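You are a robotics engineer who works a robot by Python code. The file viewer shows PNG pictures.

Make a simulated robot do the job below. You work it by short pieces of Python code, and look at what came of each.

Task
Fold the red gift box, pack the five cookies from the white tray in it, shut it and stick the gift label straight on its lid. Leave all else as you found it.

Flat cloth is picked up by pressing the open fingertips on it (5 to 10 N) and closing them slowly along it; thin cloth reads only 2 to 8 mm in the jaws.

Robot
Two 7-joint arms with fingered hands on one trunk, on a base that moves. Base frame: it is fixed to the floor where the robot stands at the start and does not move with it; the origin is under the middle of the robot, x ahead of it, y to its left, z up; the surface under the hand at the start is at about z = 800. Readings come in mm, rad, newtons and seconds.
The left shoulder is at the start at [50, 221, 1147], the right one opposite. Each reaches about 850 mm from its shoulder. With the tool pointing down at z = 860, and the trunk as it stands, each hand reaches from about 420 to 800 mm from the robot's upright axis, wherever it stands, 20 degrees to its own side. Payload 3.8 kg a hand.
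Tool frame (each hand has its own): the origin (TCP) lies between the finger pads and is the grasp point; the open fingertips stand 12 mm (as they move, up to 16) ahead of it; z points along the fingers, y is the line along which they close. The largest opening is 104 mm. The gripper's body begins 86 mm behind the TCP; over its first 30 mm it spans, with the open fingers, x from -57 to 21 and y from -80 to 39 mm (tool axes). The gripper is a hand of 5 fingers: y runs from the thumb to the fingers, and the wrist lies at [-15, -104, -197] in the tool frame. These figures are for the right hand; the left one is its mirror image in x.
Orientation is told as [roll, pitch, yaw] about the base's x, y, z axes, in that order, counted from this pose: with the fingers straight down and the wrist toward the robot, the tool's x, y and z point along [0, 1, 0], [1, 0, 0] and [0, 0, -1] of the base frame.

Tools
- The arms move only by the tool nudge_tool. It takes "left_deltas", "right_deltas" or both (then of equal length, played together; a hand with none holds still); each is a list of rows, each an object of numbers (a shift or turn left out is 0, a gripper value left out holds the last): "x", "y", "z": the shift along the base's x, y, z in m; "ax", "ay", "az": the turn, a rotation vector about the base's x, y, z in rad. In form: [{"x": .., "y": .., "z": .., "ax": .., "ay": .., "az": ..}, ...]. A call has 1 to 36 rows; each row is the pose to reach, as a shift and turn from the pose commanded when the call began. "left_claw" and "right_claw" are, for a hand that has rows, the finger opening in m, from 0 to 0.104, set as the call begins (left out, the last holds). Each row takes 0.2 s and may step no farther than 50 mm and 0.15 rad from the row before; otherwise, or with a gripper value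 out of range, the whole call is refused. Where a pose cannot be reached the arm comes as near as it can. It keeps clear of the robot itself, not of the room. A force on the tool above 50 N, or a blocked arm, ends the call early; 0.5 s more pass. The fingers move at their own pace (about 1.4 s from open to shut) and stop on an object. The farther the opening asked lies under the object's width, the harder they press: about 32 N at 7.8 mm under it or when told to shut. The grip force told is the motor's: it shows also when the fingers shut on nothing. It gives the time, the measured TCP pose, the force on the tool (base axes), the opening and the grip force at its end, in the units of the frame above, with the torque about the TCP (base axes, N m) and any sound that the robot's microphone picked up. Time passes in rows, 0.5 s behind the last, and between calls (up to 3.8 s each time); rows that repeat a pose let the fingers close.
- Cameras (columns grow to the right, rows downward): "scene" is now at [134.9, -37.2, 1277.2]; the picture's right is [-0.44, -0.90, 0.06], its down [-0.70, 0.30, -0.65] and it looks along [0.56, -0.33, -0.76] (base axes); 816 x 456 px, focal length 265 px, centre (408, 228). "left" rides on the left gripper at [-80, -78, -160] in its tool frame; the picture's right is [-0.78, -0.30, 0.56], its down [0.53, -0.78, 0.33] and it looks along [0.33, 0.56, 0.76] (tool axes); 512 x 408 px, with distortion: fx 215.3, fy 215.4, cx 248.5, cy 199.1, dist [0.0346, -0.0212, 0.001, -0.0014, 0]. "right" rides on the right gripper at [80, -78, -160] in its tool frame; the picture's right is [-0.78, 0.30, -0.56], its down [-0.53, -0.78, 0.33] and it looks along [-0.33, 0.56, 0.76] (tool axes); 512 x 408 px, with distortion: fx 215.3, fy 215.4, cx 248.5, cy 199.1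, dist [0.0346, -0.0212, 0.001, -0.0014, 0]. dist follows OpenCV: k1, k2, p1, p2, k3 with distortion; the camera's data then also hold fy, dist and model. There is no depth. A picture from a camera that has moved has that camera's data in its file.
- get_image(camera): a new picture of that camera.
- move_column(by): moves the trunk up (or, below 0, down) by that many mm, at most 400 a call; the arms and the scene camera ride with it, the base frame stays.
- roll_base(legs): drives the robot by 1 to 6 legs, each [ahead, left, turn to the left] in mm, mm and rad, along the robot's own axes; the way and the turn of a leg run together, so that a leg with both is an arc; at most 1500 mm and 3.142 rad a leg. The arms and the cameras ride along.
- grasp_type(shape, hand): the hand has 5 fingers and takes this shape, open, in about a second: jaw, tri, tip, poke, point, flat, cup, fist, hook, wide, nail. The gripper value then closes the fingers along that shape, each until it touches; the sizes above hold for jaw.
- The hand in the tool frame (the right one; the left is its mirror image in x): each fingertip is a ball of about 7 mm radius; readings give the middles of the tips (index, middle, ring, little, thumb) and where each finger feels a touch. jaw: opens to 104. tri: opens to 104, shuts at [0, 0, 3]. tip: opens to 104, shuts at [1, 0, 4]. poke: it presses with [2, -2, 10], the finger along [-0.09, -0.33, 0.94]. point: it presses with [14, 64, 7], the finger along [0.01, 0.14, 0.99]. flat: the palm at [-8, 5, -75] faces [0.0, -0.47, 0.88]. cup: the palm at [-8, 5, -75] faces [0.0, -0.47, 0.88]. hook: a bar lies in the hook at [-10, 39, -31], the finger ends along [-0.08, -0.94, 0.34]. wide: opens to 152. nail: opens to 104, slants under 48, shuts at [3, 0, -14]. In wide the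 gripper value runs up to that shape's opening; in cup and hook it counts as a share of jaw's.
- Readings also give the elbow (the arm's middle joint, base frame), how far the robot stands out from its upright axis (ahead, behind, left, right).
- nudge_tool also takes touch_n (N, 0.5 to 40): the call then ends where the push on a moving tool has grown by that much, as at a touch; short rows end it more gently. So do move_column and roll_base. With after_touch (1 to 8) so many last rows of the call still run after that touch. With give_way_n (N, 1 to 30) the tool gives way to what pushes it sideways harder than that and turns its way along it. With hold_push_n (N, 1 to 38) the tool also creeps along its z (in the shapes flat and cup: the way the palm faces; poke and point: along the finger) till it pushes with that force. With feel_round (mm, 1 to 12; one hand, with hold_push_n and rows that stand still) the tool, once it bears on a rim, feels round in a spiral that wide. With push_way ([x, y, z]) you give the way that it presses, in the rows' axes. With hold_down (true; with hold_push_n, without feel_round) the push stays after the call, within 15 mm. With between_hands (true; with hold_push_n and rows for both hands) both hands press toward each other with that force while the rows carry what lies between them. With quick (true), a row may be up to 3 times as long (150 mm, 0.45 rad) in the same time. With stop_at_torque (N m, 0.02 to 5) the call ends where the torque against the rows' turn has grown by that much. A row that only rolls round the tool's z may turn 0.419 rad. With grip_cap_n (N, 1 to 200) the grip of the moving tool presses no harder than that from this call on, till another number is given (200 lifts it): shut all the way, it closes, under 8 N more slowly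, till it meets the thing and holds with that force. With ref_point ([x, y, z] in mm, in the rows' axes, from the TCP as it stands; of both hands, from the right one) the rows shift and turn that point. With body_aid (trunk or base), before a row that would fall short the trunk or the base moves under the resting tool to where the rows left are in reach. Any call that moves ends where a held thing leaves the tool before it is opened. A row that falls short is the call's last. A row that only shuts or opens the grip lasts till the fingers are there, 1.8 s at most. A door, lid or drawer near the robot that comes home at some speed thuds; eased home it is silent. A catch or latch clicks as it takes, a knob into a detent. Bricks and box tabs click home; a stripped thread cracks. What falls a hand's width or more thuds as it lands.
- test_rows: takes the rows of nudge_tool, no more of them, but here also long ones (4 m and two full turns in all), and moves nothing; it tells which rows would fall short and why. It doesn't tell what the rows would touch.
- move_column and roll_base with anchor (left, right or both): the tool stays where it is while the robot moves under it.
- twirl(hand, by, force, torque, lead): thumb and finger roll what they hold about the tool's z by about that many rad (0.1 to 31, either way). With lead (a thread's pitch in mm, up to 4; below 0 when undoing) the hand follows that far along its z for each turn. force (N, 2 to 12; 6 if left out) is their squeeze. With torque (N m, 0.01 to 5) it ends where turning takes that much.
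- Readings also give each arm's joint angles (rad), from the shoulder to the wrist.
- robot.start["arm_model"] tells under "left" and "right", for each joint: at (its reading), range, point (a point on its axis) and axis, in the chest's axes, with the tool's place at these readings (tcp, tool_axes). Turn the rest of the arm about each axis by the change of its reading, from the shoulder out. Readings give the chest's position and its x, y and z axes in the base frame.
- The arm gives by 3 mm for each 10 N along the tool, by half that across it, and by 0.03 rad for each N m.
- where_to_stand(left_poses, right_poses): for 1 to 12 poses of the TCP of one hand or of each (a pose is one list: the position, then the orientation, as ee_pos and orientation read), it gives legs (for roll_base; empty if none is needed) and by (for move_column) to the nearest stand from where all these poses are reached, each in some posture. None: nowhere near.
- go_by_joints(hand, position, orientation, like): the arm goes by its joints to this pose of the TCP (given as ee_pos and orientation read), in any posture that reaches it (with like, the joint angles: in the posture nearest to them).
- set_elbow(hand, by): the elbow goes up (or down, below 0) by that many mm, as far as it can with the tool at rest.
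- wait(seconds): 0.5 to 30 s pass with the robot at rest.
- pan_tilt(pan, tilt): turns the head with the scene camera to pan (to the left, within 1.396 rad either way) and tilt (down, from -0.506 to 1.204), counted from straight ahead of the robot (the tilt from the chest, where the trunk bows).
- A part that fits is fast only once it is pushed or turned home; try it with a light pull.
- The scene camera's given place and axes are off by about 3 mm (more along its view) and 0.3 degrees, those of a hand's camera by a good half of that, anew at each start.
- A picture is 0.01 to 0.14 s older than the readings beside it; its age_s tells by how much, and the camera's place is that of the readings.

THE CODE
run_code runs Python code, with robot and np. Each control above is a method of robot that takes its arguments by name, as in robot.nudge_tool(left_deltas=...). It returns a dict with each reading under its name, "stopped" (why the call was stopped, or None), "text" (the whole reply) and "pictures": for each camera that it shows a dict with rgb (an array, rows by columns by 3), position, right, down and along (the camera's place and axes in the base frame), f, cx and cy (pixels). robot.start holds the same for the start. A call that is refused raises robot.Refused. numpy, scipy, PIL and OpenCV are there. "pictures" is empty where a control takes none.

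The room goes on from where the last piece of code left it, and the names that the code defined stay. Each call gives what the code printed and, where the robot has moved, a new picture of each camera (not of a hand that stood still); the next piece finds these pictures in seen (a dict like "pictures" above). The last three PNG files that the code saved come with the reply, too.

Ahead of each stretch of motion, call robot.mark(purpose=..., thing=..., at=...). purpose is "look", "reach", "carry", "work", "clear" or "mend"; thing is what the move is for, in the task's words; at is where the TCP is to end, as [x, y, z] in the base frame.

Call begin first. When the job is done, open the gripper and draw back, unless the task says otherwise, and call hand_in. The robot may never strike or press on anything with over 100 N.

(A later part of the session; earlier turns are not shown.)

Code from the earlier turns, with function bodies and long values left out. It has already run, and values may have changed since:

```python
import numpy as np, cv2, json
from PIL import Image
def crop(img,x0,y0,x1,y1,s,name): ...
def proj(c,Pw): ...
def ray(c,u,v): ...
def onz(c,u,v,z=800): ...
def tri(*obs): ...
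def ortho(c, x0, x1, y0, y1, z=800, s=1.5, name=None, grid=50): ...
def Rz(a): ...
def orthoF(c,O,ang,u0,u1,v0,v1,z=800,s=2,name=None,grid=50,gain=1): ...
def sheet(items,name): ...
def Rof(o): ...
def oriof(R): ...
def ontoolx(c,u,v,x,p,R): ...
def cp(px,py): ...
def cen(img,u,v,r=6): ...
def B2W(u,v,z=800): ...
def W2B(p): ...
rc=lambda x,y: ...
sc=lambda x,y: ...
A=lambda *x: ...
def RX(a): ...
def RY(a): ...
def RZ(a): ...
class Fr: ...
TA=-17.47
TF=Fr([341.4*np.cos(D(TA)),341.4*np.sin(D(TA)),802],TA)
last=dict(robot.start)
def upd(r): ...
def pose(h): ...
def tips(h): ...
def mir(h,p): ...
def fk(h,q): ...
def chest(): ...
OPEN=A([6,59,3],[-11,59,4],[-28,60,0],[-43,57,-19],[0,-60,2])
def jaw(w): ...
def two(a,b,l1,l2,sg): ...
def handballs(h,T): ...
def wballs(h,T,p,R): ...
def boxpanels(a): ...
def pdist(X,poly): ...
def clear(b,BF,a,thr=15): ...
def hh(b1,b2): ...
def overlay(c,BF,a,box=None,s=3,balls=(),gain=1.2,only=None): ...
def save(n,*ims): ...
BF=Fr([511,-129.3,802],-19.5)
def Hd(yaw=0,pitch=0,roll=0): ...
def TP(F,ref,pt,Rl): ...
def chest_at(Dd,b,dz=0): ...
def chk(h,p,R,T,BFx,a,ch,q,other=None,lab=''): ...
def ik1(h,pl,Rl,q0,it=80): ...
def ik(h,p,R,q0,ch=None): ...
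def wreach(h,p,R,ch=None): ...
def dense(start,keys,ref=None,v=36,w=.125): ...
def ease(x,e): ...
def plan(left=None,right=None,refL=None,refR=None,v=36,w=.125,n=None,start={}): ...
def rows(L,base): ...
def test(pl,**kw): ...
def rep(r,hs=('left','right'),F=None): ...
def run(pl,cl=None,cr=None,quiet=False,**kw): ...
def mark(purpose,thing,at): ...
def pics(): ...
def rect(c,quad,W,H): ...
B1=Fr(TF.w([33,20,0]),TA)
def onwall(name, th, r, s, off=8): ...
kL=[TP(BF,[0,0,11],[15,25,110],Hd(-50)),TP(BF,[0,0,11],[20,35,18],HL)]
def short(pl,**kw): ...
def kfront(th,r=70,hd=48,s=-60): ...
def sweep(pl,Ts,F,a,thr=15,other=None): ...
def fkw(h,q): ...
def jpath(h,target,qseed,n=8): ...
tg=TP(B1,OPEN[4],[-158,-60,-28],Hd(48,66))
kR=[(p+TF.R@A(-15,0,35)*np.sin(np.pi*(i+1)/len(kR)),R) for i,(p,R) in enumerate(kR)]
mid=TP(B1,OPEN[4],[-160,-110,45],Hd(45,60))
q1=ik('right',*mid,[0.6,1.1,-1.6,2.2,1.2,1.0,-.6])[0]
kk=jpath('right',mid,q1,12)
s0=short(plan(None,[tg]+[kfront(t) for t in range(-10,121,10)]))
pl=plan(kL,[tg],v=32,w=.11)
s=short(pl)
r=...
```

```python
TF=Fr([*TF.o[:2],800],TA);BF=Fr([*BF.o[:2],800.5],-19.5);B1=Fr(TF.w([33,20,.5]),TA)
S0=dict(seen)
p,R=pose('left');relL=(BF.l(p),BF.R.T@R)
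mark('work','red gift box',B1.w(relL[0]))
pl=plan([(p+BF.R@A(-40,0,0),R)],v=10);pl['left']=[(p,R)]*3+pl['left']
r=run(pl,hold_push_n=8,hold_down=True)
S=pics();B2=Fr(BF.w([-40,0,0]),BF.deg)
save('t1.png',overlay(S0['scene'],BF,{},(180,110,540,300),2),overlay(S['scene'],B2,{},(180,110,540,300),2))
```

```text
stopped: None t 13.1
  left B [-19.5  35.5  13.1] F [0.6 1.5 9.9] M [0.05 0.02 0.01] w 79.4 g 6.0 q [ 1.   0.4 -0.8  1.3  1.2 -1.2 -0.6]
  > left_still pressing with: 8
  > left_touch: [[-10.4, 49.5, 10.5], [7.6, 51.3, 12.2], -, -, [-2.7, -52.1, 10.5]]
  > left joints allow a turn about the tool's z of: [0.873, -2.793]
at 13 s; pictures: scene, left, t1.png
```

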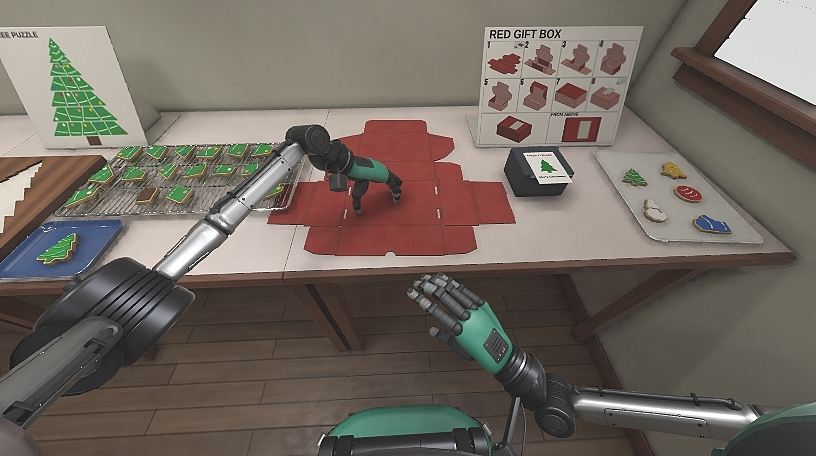

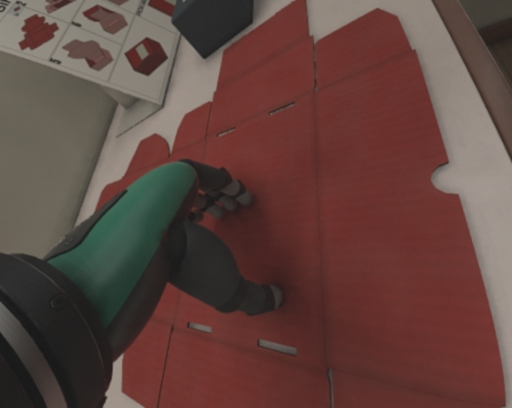

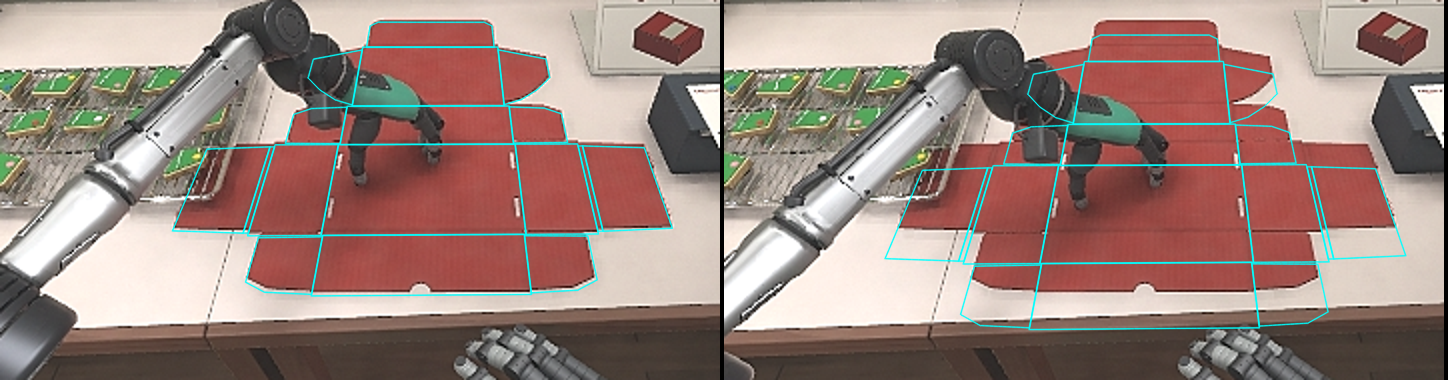

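```python
print(r['text'])
a=S0['scene']['rgb'].astype(float);b=S['scene']['rgb'].astype(float)
save('t1.png',np.array(Image.fromarray(np.clip(128+3*(b-a),0,255).astype(np.uint8)[90:300,180:560]).resize((1520,840),Image.BICUBIC)))
print(S0['scene']['position'],S['scene']['position'],S0['scene']['along'],S['scene']['along'])
save('t2.png',overlay(S['left'],BF,{},(100,0,512,408),3,gain=1.7))
save('t3.png',overlay(S['right'],BF,None,(60,130,360,360),4,gain=2))
```

```text
clock: 13.1
left_ee_pos: [504.5, -89.3, 813.6]
left_orientation: [0.009, -0.006, -1.471]
left_ft_force: [1.1, 1.2, 9.9]
left_still pressing with: 8
left_moment: [0.05, 0.0, 0.01]
left_grip_width: 79.4
left_grasp_force: 6.0
left_shape: jaw
left_fingertips: [[-5.8, 44.8, 4.2], [11.1, 49.8, 3.6], [27.1, 47.8, 0.9], [42.3, 47.0, -13.7], [0.8, -45.6, 2.9]]
left_touch: [[-10.4, 49.5, 10.5], [7.6, 51.3, 12.2], -, -, [-2.7, -52.1, 10.5]]
left_joint angles: [0.998, 0.379, -0.815, 1.283, 1.176, -1.182, -0.632]
left_elbow: [284.0, 256.5, 980.0]
right_ee_pos: [213.8, -93.2, 829.5]
right_orientation: [0.01, -1.149, 0.529]
right_ft_force: [0.8, 0.5, -0.1]
right_moment: [-0.03, 0.01, -0.02]
right_grip_width: 103.8
right_grasp_force: 0.0
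right_shape: jaw
right_fingertips: [[5.4, 57.9, 3.3], [-11.2, 58.6, 2.9], [-27.7, 59.3, -0.7], [-43.5, 57.1, -20.0], [-0.4, -59.3, 1.5]]
right_joint angles: [0.497, 1.152, -1.569, 2.128, 1.054, 0.913, -0.536]
right_elbow: [-116.3, -440.4, 1012.6]
left joints allow a turn about the tool's z of: [0.873, -2.793]
trunk travel left (down, up): [-225.0, 231.0]
robot x, y, heading: [-76.0, 42.6, -0.3]
stands out: [656.0, 364.0, 389.0, 542.0]
chest position: [-61.2, 38.5, 1152.4]
chest axes: [[0.9453, -0.2945, -0.1403], [0.2975, 0.9547, 0.0], [0.1339, -0.0417, 0.9901]]
head pan, tilt: [-0.051, 0.75]
[  64.1   -3.4 1274.7] [  63.5   -3.1 1274.9] [ 0.5868 -0.2222 -0.7786] [ 0.5873 -0.2223 -0.7782]
at 13 s; pictures: t1.png, t2.png, t3.png
```

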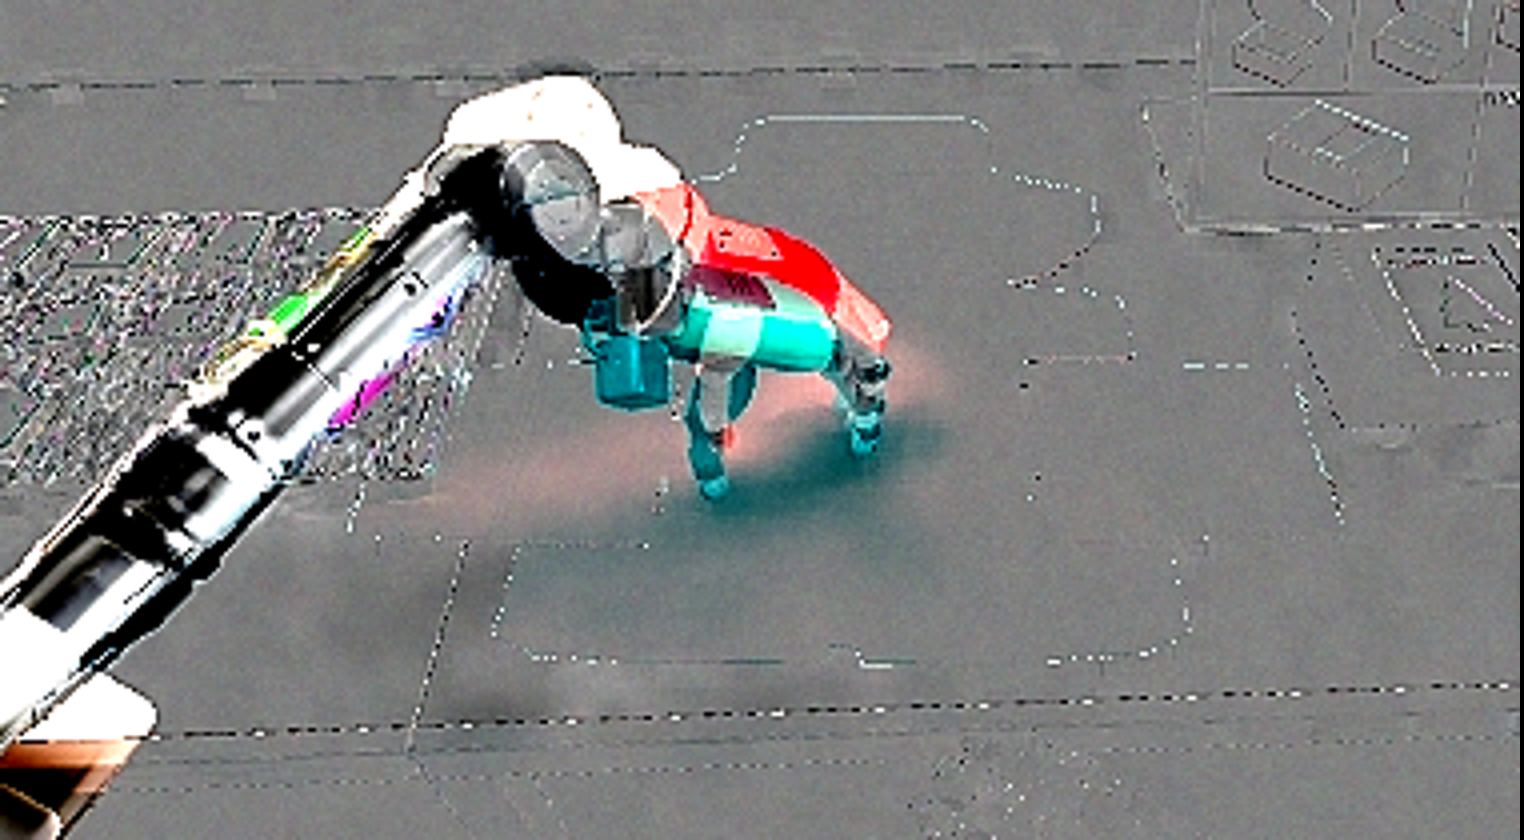

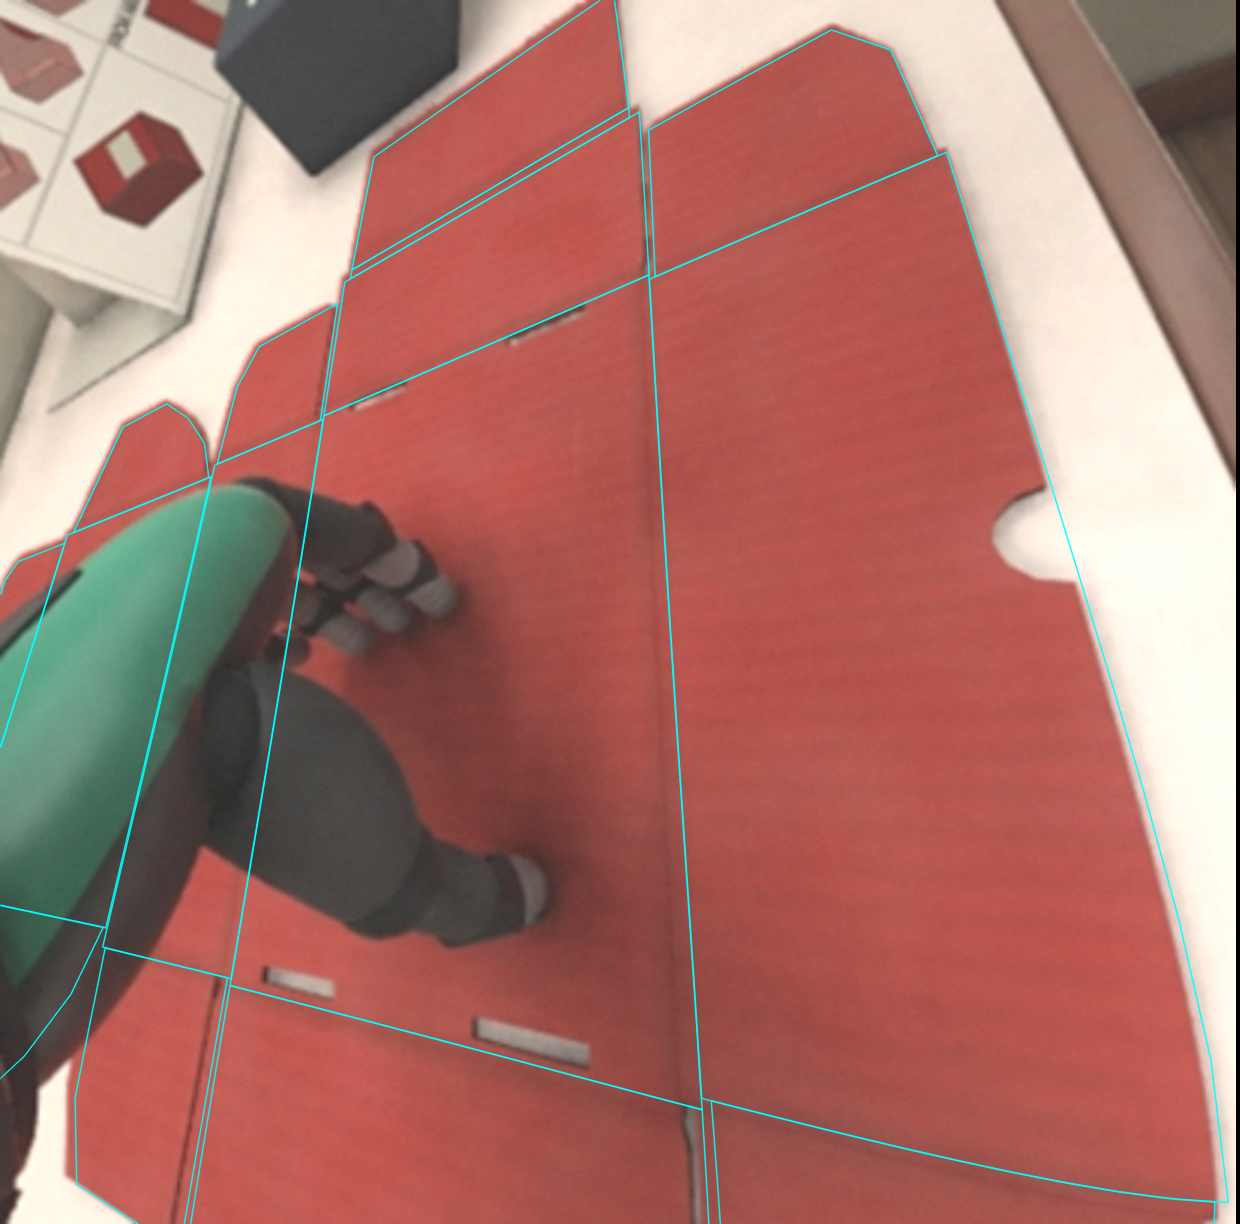

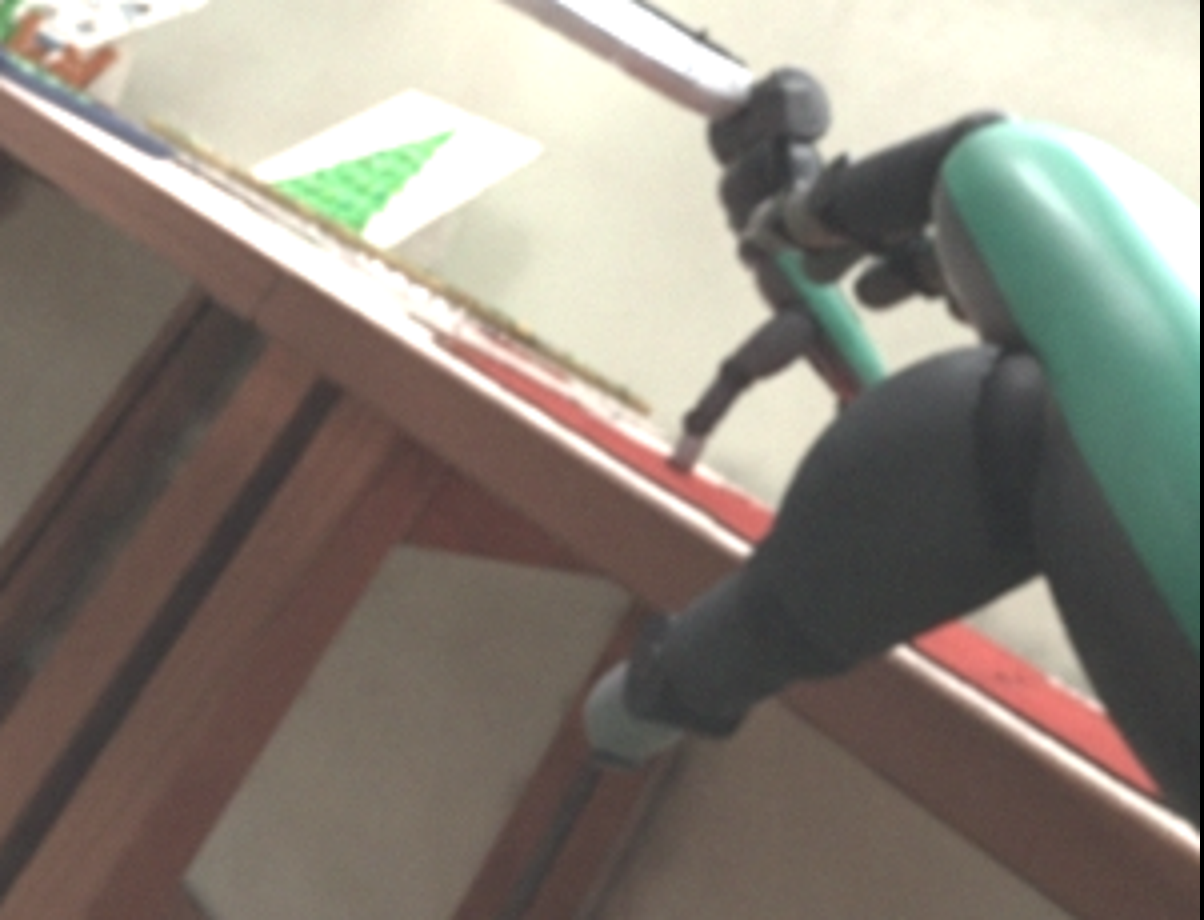

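```python
mark('mend','red gift box',BF.w([20,20,-3]))
p,R=pose('left')
run(plan([(p+[0,0,8],R)]),quiet=True)
r=upd(robot.grasp_type(shape='wide',hand='left'));print(tips('left'))
T=tips('left');WIDE=mir('left',T)
zt=T[[0,1,2,4],2].max()+7
HL=Hd(-75)
r=run(plan([TP(BF,[0,0,zt],[20,20,7],HL)],v=20),quiet=True)
p,R=pose('left')
r=run(plan([(p-[0,0,10],R)],v=2.5),touch_n=3);print(tips('left'))
```

```text
off left [-1.  -0.5 -4.9] 0.7
[[ -5.5  82.1 -14. ]
 [ 10.2  82.2 -12.2]
 [ 27.7  80.3 -14. ]
 [ 46.2  75.4 -36. ]
 [  0.6 -83.  -14.7]]
stopped: stopped in row 5 (left hand): the force on the tool changed by as much as was asked; the commanded pose now lies on the row's line, as far along as the tool got t 18.0
  left B [20.2 20.1 -3.4] F [0.2 0.5 2. ] M [-0.16 -0.06  0.04] w 151.9 g 0.0 q [ 1.2  0.2 -0.8  0.8  1.3 -1.2 -1. ]
  > left_touch: [-, [10.0, 87.8, -7.5], -, -, -]
  > left joints allow a turn about the tool's z of: [0.175, -2.443]
  > stopped in row 5 (left hand): the force on the tool changed by as much as was asked; the commanded pose now lies on the row's line, as far along as the tool got
  off left [ 0.9 -0.8  4.3] 0.3
[[ -5.1  83.5 -14.5]
 [ 11.6  84.  -13.4]
 [ 27.9  82.6 -16.8]
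 [ 46.4  77.7 -38.8]
 [ -0.2 -84.4 -15.5]]
at 18 s; pictures: scene, left
```

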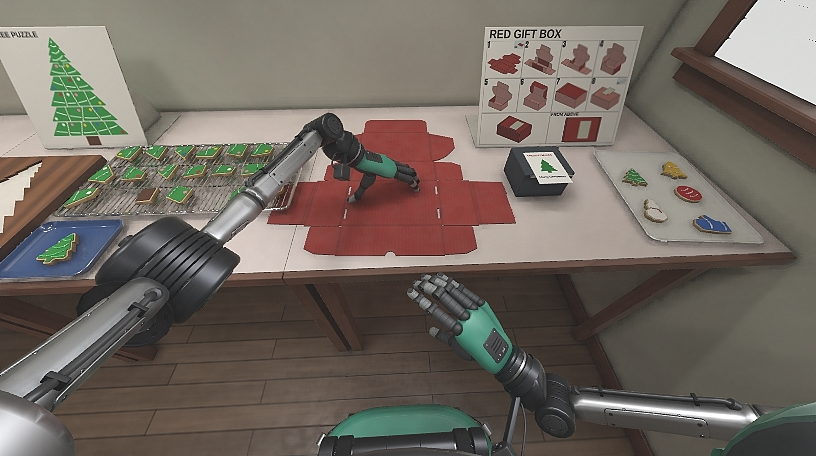

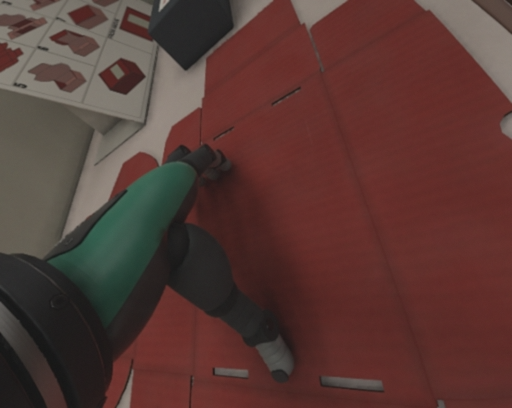

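```python
S0=dict(seen)
p,R=pose('left');relL=(BF.l(p),BF.R.T@R)
mark('work','red gift box',B1.w(relL[0]))
pl=plan([(p+BF.R@A(-30,0,0),R)],v=8);pl['left']=[(p,R)]*3+pl['left']
r=run(pl,hold_push_n=7,hold_down=True);print(tips('left'))
S=pics();B2=Fr(BF.w([-30,0,0]),BF.deg)
save('t1.png',overlay(S0['scene'],BF,{},(180,110,540,300),2),overlay(S['scene'],B2,{},(180,110,540,300),2))
```

```text
stopped: None t 19.9
  left B [-10.4  19.2  -5.9] F [3.3 0.8 7. ] M [-0.23 -0.12  0.01] w 151.9 g 0.1 q [ 1.   0.3 -0.8  1.1  1.3 -1.2 -0.9]
  > left_still pressing with: 7
  > left_touch: [-, [7.8, 88.8, -7.9], -, -, [0.2, -83.7, -9.6]]
  > left joints allow a turn about the tool's z of: [0.524, -2.793]
  off left [-0.6 -0.9 -2.5] 0.5
[[ -5.1  83.5 -14.5]
 [ 11.6  84.  -13.4]
 [ 27.9  82.6 -16.8]
 [ 46.4  77.7 -38.8]
 [ -0.6 -84.6 -14.9]]
at 20 s; pictures: scene, left, t1.png
```

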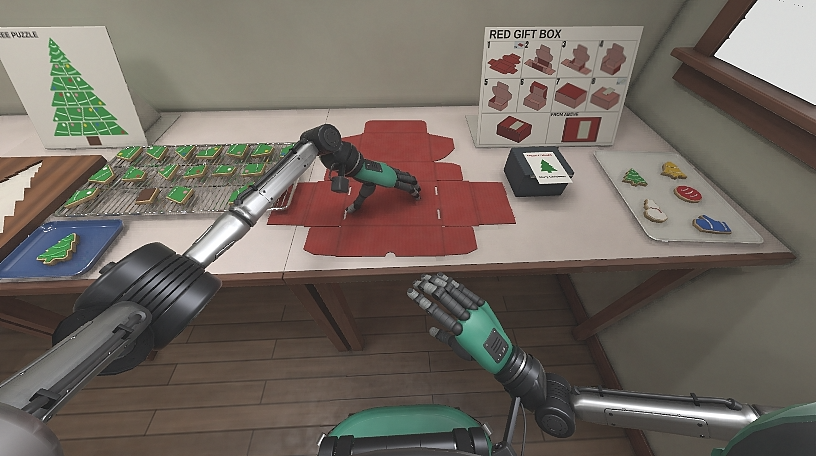

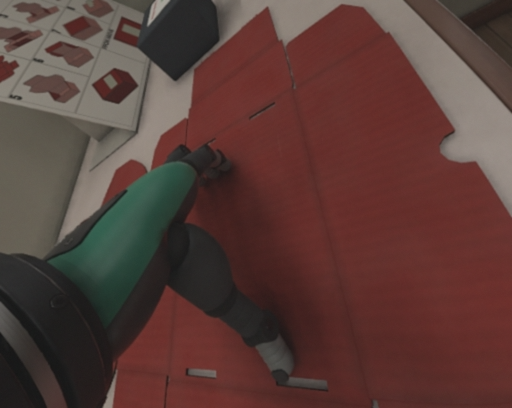

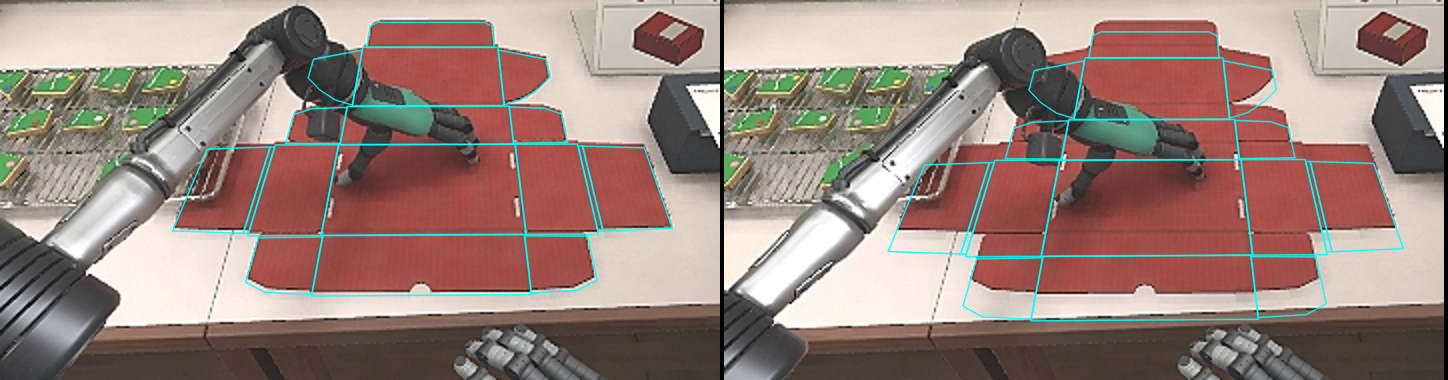

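```python
TW=A(-0.4,-84.5,-15.2)
p,R=pose('left')
HL=Hd(-75,8)
k=[(p+[0,0,10],R),TP(BF,TW,[25,0,17],HL)]
pl=plan(k,v=25);print(short(pl),sweep(pl,{'left':mir('left',tips('left'))},BF,{},thr=20))
mark('mend','red gift box',k[-1][0])
r=run(pl,quiet=True)
p,R=pose('left')
r=run(plan([(p-[0,0,12],R)],v=2.5),touch_n=3)
S0=pics()
p,R=pose('left');relL=(BF.l(p),BF.R.T@R)
mark('work','red gift box',B1.w(relL[0]))
pl=plan([(p+BF.R@A(-25,0,0),R)],v=8);pl['left']=[(p,R)]*3+pl['left']
r=run(pl,hold_push_n=7,hold_down=True,push_way=[0,0,-1]);print(tips('left'))
S=pics();B2=Fr(BF.w([-25,0,0]),BF.deg)
save('t1.png',overlay(S0['scene'],BF,{},(180,110,540,300),2),overlay(S['scene'],B2,{},(180,110,540,300),2))
```

```text
N=7 left hand would fall short: row 7 (row 7: the arm is stretched; short by 9.0 mm and 0.0 rad; the last pose is in reach with the trunk moved by -100.0 mm; with body_aid the robot looks for a place from which the rows are in reach) {'l:base': (7, 't2', 6), 'l:sideL': (16, 't2', 0), 'l:table': (10, 't2', 6), 'hands': (191, 'cam', 'r2', 4)}
  off left [-8.   6.2 -3.4] 1.2
stopped: None t 23.1
  left B [ 39.8 -76.3   5.3] F [ 0.1 -0.4 -0.3] M [-0.    0.03 -0.03] w 151.9 g 0.1 q [ 1.4 -0.2 -0.8  0.2  1.4 -1.1 -1.3]
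  > left hand out of reach, approached as far as the arm can: row 4 (row 4: the arm is stretched; short by 4.0 mm and 0.0 rad)
  > left joints allow a turn about the tool's z of: [0.0, 0.0]
  off left [0.1 0.3 7. ] 0.2
stopped: None t 23.9
  left B [ 39.8 -77.6   2.3] F [0.8 0.4 4.5] M [ 0.41  0.09 -0.05] w 151.9 g 0.1 q [ 1.4 -0.2 -0.8  0.1  1.4 -1.1 -1.3]
  > left_still pressing with: 7
  > left_touch: [-, -, -, -, [1.0, -85.0, -9.2]]
  > left hand out of reach, approached as far as the arm can: row 2 (row 2: the arm is stretched; short by 0.0 mm and 0.0 rad)
  > left joints allow a turn about the tool's z of: [0.0, 0.0]
  off left [25.  -1.3 -3. ] 0.3
[[ -5.1  83.5 -14.5]
 [ 11.5  83.5 -13.2]
 [ 27.9  82.6 -16.8]
 [ 46.4  77.7 -38.8]
 [  0.7 -84.2 -16.1]]
at 24 s; pictures: scene, left, t1.png
```

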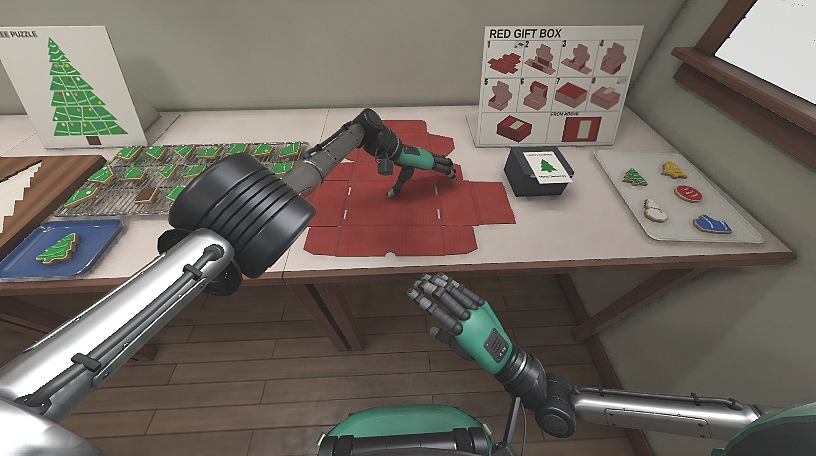

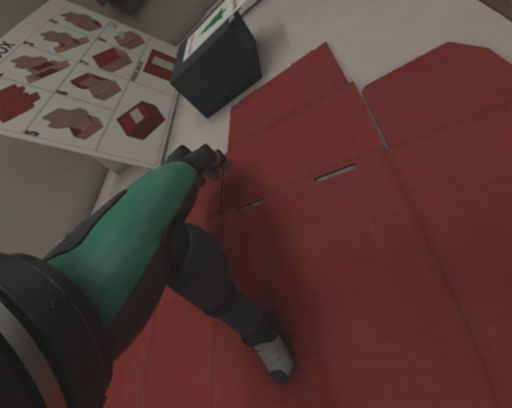

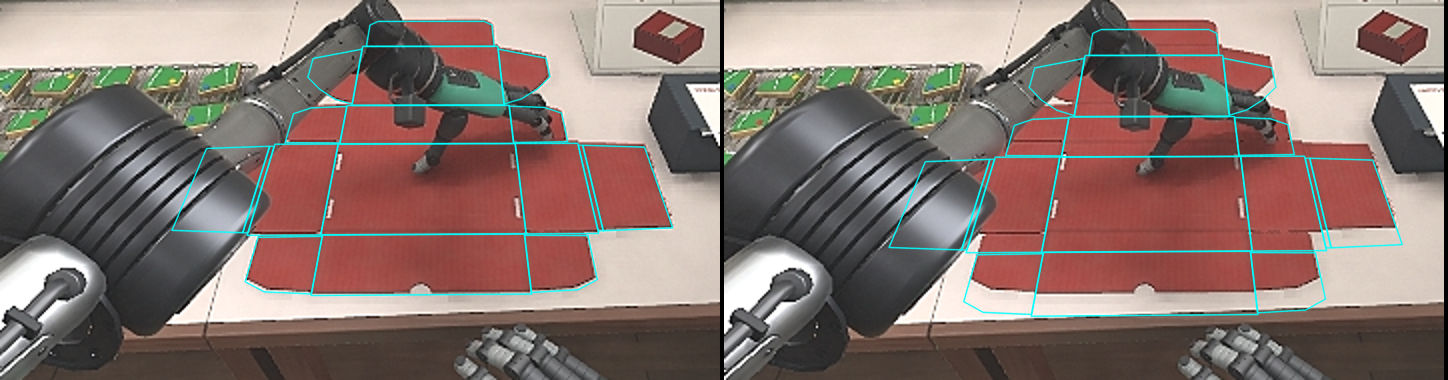

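```python
p,R=pose('left');relL=(BF.l(p),BF.R.T@R)
pl={'left':[(p+BF.R@A(-d,0,0),R) for d in (2,5,10,15,20,25)]}
print(short(pl))
r=run(pl,hold_push_n=7,hold_down=True,push_way=[0,0,-1]);print(tips('left'))
S=pics();B2=Fr(BF.w([-25,0,0]),BF.deg)
save('t1.png',overlay(S0['scene'],BF,{},(180,110,540,300),2),overlay(S['scene'],B2,{},(180,110,540,300),2))
```

```text
N=6 every row is in reach
stopped: None t 26.1
  left B [ 20.  -76.2   0.8] F [3.9 0.1 8.3] M [ 0.62  0.13 -0.27] w 151.9 g 0.1 q [ 1.4 -0.3 -0.8  0.   1.4 -1.1 -1.4]
  > left_still pressing with: 7
  > left_touch: [-, -, -, -, [0.5, -85.0, -9.8]]
  > left joints allow a turn about the tool's z of: [0.175, -2.269]
  off left [ 5.2  1.4 -1.5] 3.0
[[ -5.1  83.5 -14.5]
 [ 11.5  83.5 -13.2]
 [ 27.9  82.6 -16.8]
 [ 46.4  77.7 -38.8]
 [  0.2 -83.9 -16.8]]
at 26 s; pictures: scene, left, t1.png
```

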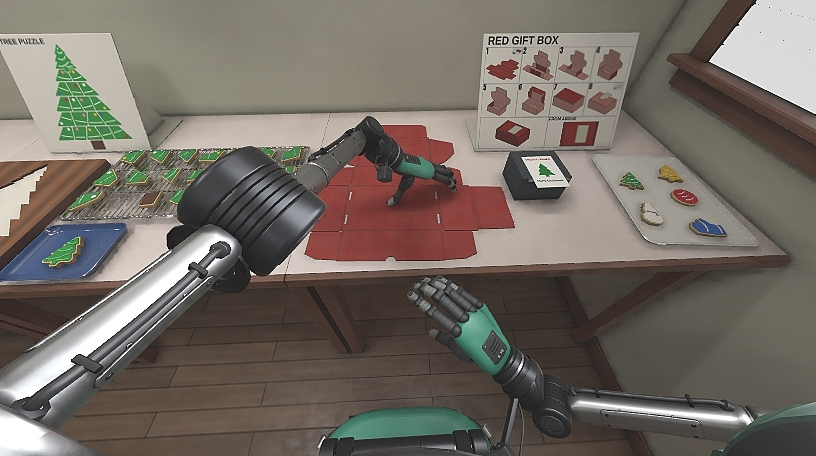

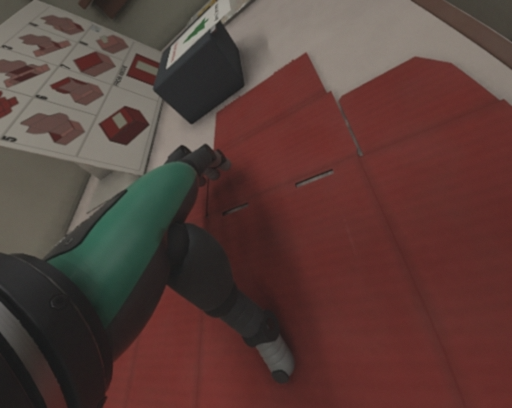

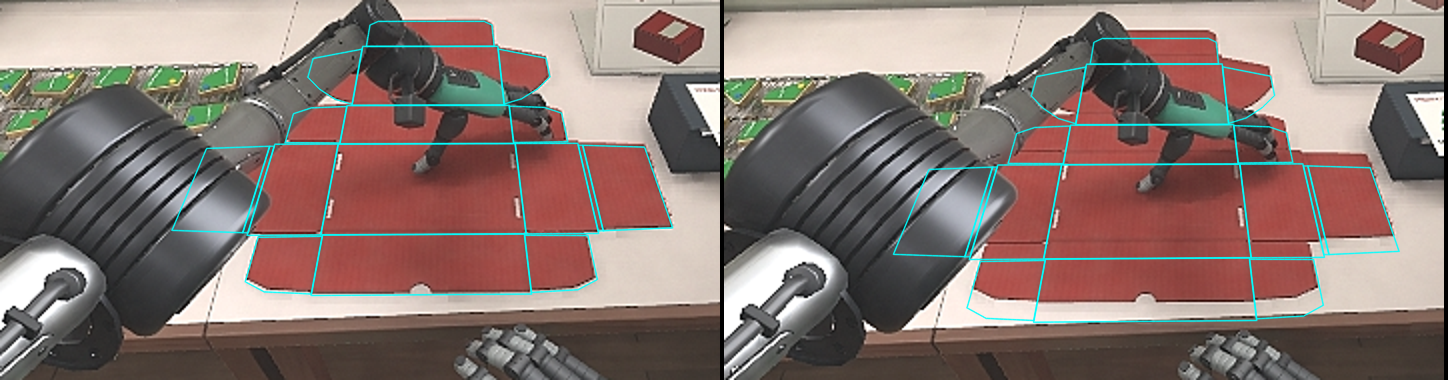

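```python
print(r['text'])
def avg(k,n=6):
    L=[robot.get_image(camera=k)['pictures'][k] for i in range(n)];c=dict(L[0]);c['rgb']=np.mean([l['rgb'] for l in L],0);return c
cl_=avg('left');cr_=avg('right');print(np.abs(cl_['rgb']-S['left']['rgb']).mean())
sheet([(cl_['rgb'],255,335,305,390,12,2.5),(cl_['rgb'],190,135,245,190,12,2.5)],'t1.png')
sheet([(cr_['rgb'],195,280,245,330,12,3),(cr_['rgb'],140,185,230,245,9,1.5)],'t2.png')
sheet([(S['scene']['rgb'],400,265,460,345,12,1.5)],'t3.png')
```

```text
clock: 26.1
left_ee_pos: [504.4, -207.8, 801.3]
left_orientation: [-0.04, -0.095, -1.683]
left_ft_force: [3.7, -1.2, 8.3]
left_still pressing with: 7
left_moment: [0.63, -0.08, -0.27]
left_grip_width: 151.9
left_grasp_force: 0.1
left_shape: wide
left_fingertips: [[-5.1, 83.5, -14.5], [11.5, 83.5, -13.2], [27.9, 82.6, -16.8], [46.4, 77.7, -38.8], [0.2, -83.9, -16.8]]
left_touch: [-, -, -, -, [0.5, -85.0, -9.8]]
left_joint angles: [1.408, -0.258, -0.752, 0.026, 1.436, -1.089, -1.375]
left_elbow: [272.1, 67.5, 1094.7]
right_ee_pos: [213.9, -93.2, 829.4]
right_orientation: [0.012, -1.15, 0.53]
right_ft_force: [-0.2, 0.3, -0.4]
right_moment: [-0.02, 0.01, 0.03]
right_grip_width: 103.8
right_grasp_force: 0.1
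right_shape: jaw
right_fingertips: [[5.4, 57.9, 3.3], [-11.2, 58.6, 2.9], [-27.7, 59.3, -0.7], [-43.5, 57.1, -20.0], [-0.4, -59.3, 1.5]]
right_joint angles: [0.483, 1.134, -1.564, 2.096, 1.044, 0.918, -0.522]
right_elbow: [-114.1, -437.3, 1010.8]
left joints allow a turn about the tool's z of: [0.175, -2.269]
trunk travel left (down, up): [-225.0, 231.0]
robot x, y, heading: [-76.0, 42.6, -0.3]
stands out: [692.0, 364.0, 328.0, 539.0]
chest position: [-62.3, 40.3, 1159.4]
chest axes: [[0.9463, -0.2949, -0.1326], [0.2975, 0.9547, 0.0001], [0.1266, -0.0395, 0.9912]]
head pan, tilt: [-0.051, 0.75]
8.258699969788262
at 26 s; pictures: t1.png, t2.png, t3.png
```

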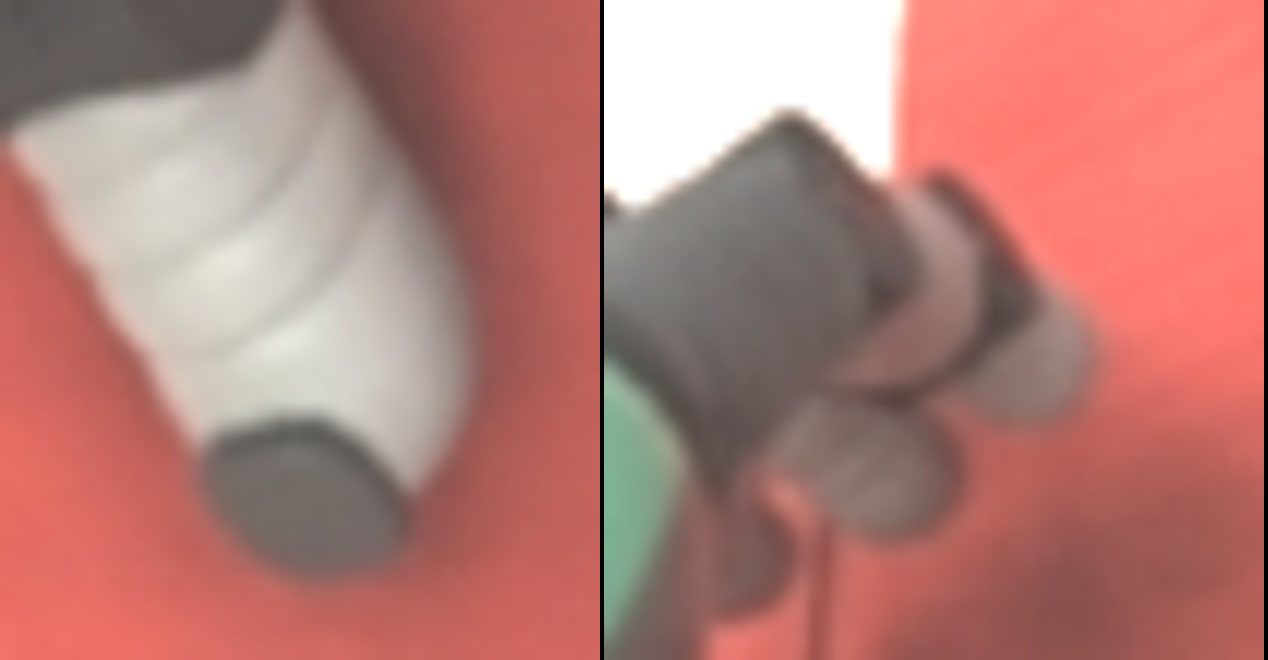

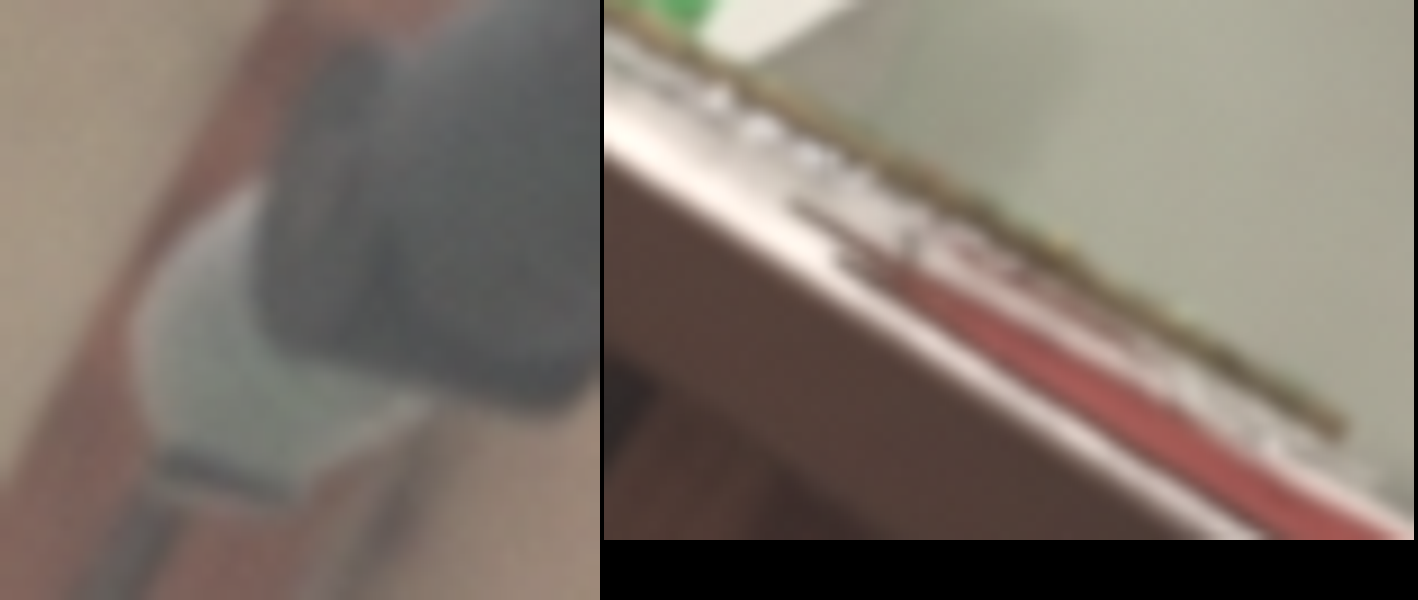

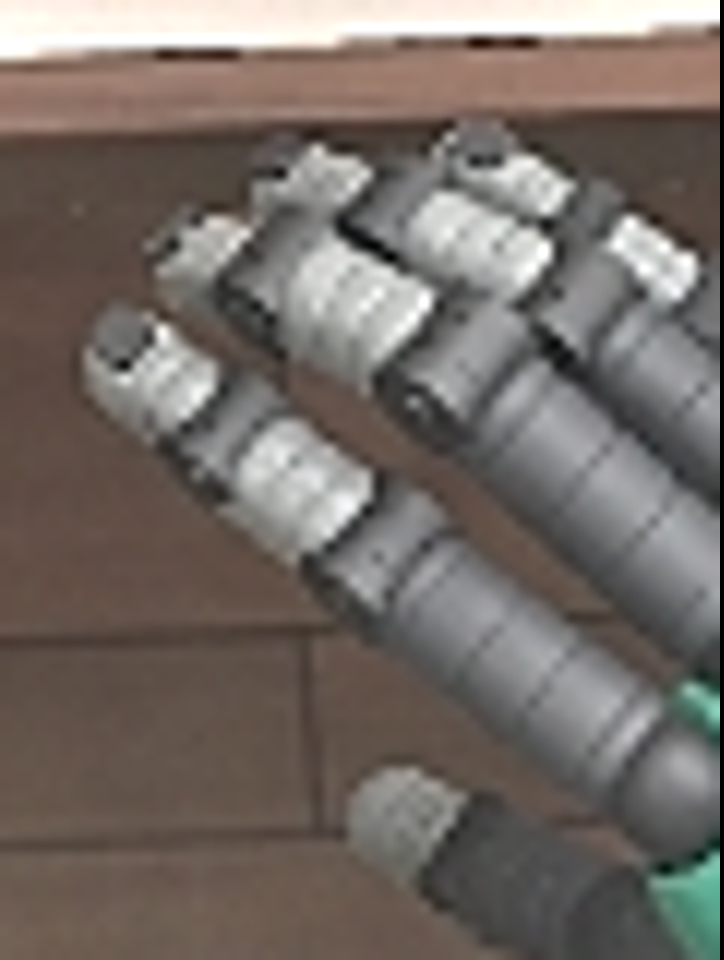

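```python
def go(pl,force=False,**kw):
    s=short(pl)
    if 'every row' not in s and not force: raise Exception('not run: '+s)
    return run(pl,**kw)
p,R=pose('left')
HOLD=TP(BF,[0,0,12.2],[15,55,2.5+12],Hd(-65))
kL=[(p+[0,0,28],R),TP(BF,[0,0,12.2],[15,0,30],Hd(-68,4)),HOLD]
print(short(plan(kL,v=25)))
tg=TP(BF,[0,0,0],[-150,-60,40],Hd(0,15))
kR=[TP(BF,[0,0,0],[-230,-70,70],Hd(25,45)),tg]
print(short(plan(None,kR)))
q0=np.array(last['right_joint angles']);q=q0
for pp,RR_ in plan(None,kR)['right']:
    q,e1,e2,_=ik('right',pp,RR_,q);print(q.round(1),round(e1))
```

```text
N=8 every row is in reach
N=12 every row is in reach
[ 0.5  1.2 -1.5  2.1  1.1  0.9 -0.6] 0
[ 0.4  1.2 -1.5  2.2  1.3  0.8 -0.8] 0
[ 0.4  1.2 -1.4  2.3  1.6  0.8 -1. ] 0
[ 0.4  1.2 -1.3  2.4  1.8  0.8 -1.2] 0
[ 0.4  1.1 -1.3  2.4  2.1  0.9 -1.4] 0
[ 0.4  1.  -1.3  2.5  2.3  1.  -1.6] 0
[ 0.5  1.  -1.2  2.5  2.5  1.1 -1.7] 0
[ 0.5  0.9 -1.2  2.4  2.6  1.2 -1.8] 0
[ 0.5  0.8 -1.1  2.4  2.8  1.3 -1.9] 0
[ 0.4  0.6 -0.9  2.3  2.8  1.4 -2.1] 0
[ 0.3  0.4 -0.8  2.2  2.8  1.4 -2.3] 0
[ 0.3  0.3 -0.7  2.2  2.8  1.4 -2.4] 0
at 26 s; pictures: scene
```

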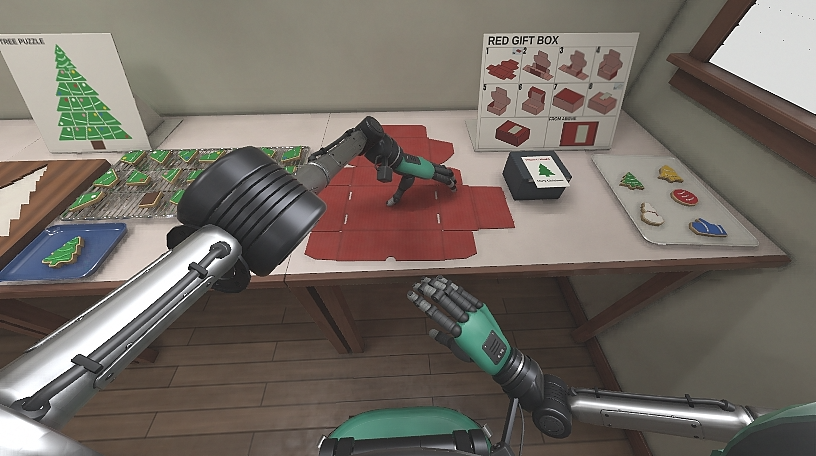

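```python
mark('reach','red gift box',HOLD[0])
pl=plan(kL[:2]+[TP(BF,[0,0,12.2],[15,55,30],Hd(-65))],v=25)
go(pl,quiet=True)
r=upd(robot.grasp_type(shape='jaw',hand='left'))
r=go(plan([HOLD],n=6),cl=24)
tg=TP(BF,[0,0,0],[-150,-55,45],Hd(0,15))
kk=jpath('right',tg,[0.6,0.5,-0.8,2.0,0.4,-1.3,0.4],12);print(sweep({'right':kk},{'right':jaw(104)},BF,{},thr=50))
print([BF.l(k[0]).round(-1).tolist() for k in kk])
```

```text
off left [ 15.6 -26.8 -11.8] 10.6
Traceback (most recent call last):
  File "code27", line 6, in <module>
    r=go(plan([HOLD],n=6),cl=24)
  File "code26", line 4, in go
    if 'every row' not in s and not force: raise Exception('not run: '+s)
                                           ^^^^^^^^^^^^^^^^^^^^^^^^^^^^^^
Exception: not run: N=6 left hand would fall short: row 2, 3, 4, 5, 6 (row 2: joint 4 at its end (1 is at the shoulder); short by 9.0 mm and 0.052 rad; another posture of the arm reaches the last pose; with body_aid the robot looks for a place from which the rows are in reach)
at 30 s; pictures: scene, left
```

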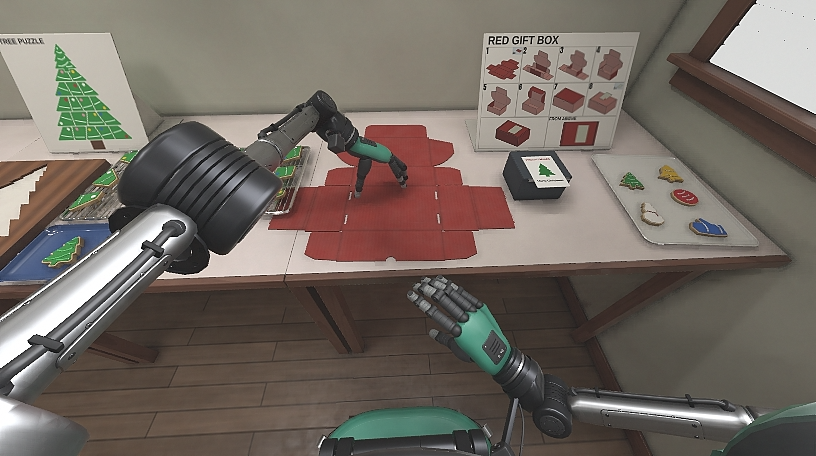

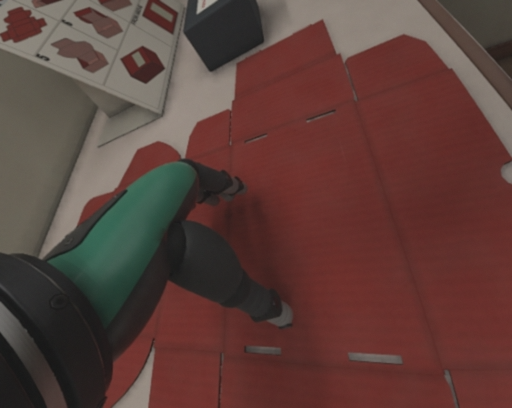

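```python
rep(r,('left',))
def goj(h,tgt,like,T=None,F=None,a={},check=True):
    q1,e1,e2,_=ik(h,*tgt,like)
    r=upd(robot.go_by_joints(hand=h,position=tgt[0].tolist(),orientation=oriof(tgt[1]).tolist(),like=q1.tolist()));rep(r,(h,));return r
up=TP(BF,[0,0,12.2],[15,55,32],Hd(-65))
kk=jpath('left',up,[1.1,0.3,-0.8,1.1,1.2,-1.2,-0.7],8);print(sweep({'left':kk},{'left':jaw(104)},BF,{},thr=50))
mark('mend','red gift box',up[0])
r=goj('left',up,[1.1,0.3,-0.8,1.1,1.2,-1.2,-0.7])
tg=TP(BF,[0,0,0],[-150,-55,45],Hd(0,15))
kk=jpath('right',tg,[0.6,0.5,-0.8,2.0,0.4,-1.3,0.4],12);print(sweep({'right':kk},{'right':jaw(104)},BF,{},thr=50))
print([BF.l(k[0]).round(-1).tolist() for k in kk])
```

```text
stopped: None t 29.9
  left B [30.8 28.4 30.5] F [ 0.  -0.6 -0.5] M [ 0.02 -0.02 -0.03] w 103.5 g 0.0 q [ 1.5 -0.1 -0.8  0.   1.4 -1.3 -1.3]
  > stops so far: 1
left q1 [ 1.11  0.32 -0.79  1.08  1.23 -1.23 -0.75] 0.0 0.0
{'l:base': (17, 'm2', 0), 'l:back': (18, 'r2', 0), 'l:sideL': (29, 't2', 3), 'l:table': (19, 'm2', 0), 'hands': (233, 'cam', 'r2', 7)}
stopped: None t 31.9
  left B [14.8 55.1 43.2] F [-0.   0.9  0.2] M [ 0.01 -0.01 -0.01] w 103.1 g 0.0 q [ 1.1  0.3 -0.8  1.1  1.2 -1.2 -0.7]
  > stops so far: 1
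right q1 [ 0.4   0.4  -0.86  2.19 -0.27 -1.52  0.94] 0.0 0.0
{'hands': (84, 'l2', 'i2', 11), 'r:table': (5, 'r2', 7), 'r:front': (5, 'm2', 8), 'r:frontL': (37, 'i2', 8), 'r:base': (40, 'm2', 10)}
[[-310.0, -20.0, 30.0], [-320.0, 10.0, 20.0], [-330.0, 40.0, 10.0], [-330.0, 50.0, 0.0], [-320.0, 60.0, -10.0], [-300.0, 70.0, -10.0], [-270.0, 60.0, -20.0], [-240.0, 50.0, -10.0], [-210.0, 30.0, -0.0], [-190.0, 10.0, 10.0], [-160.0, -20.0, 30.0], [-150.0, -60.0, 40.0]]
at 32 s; pictures: scene, left
```

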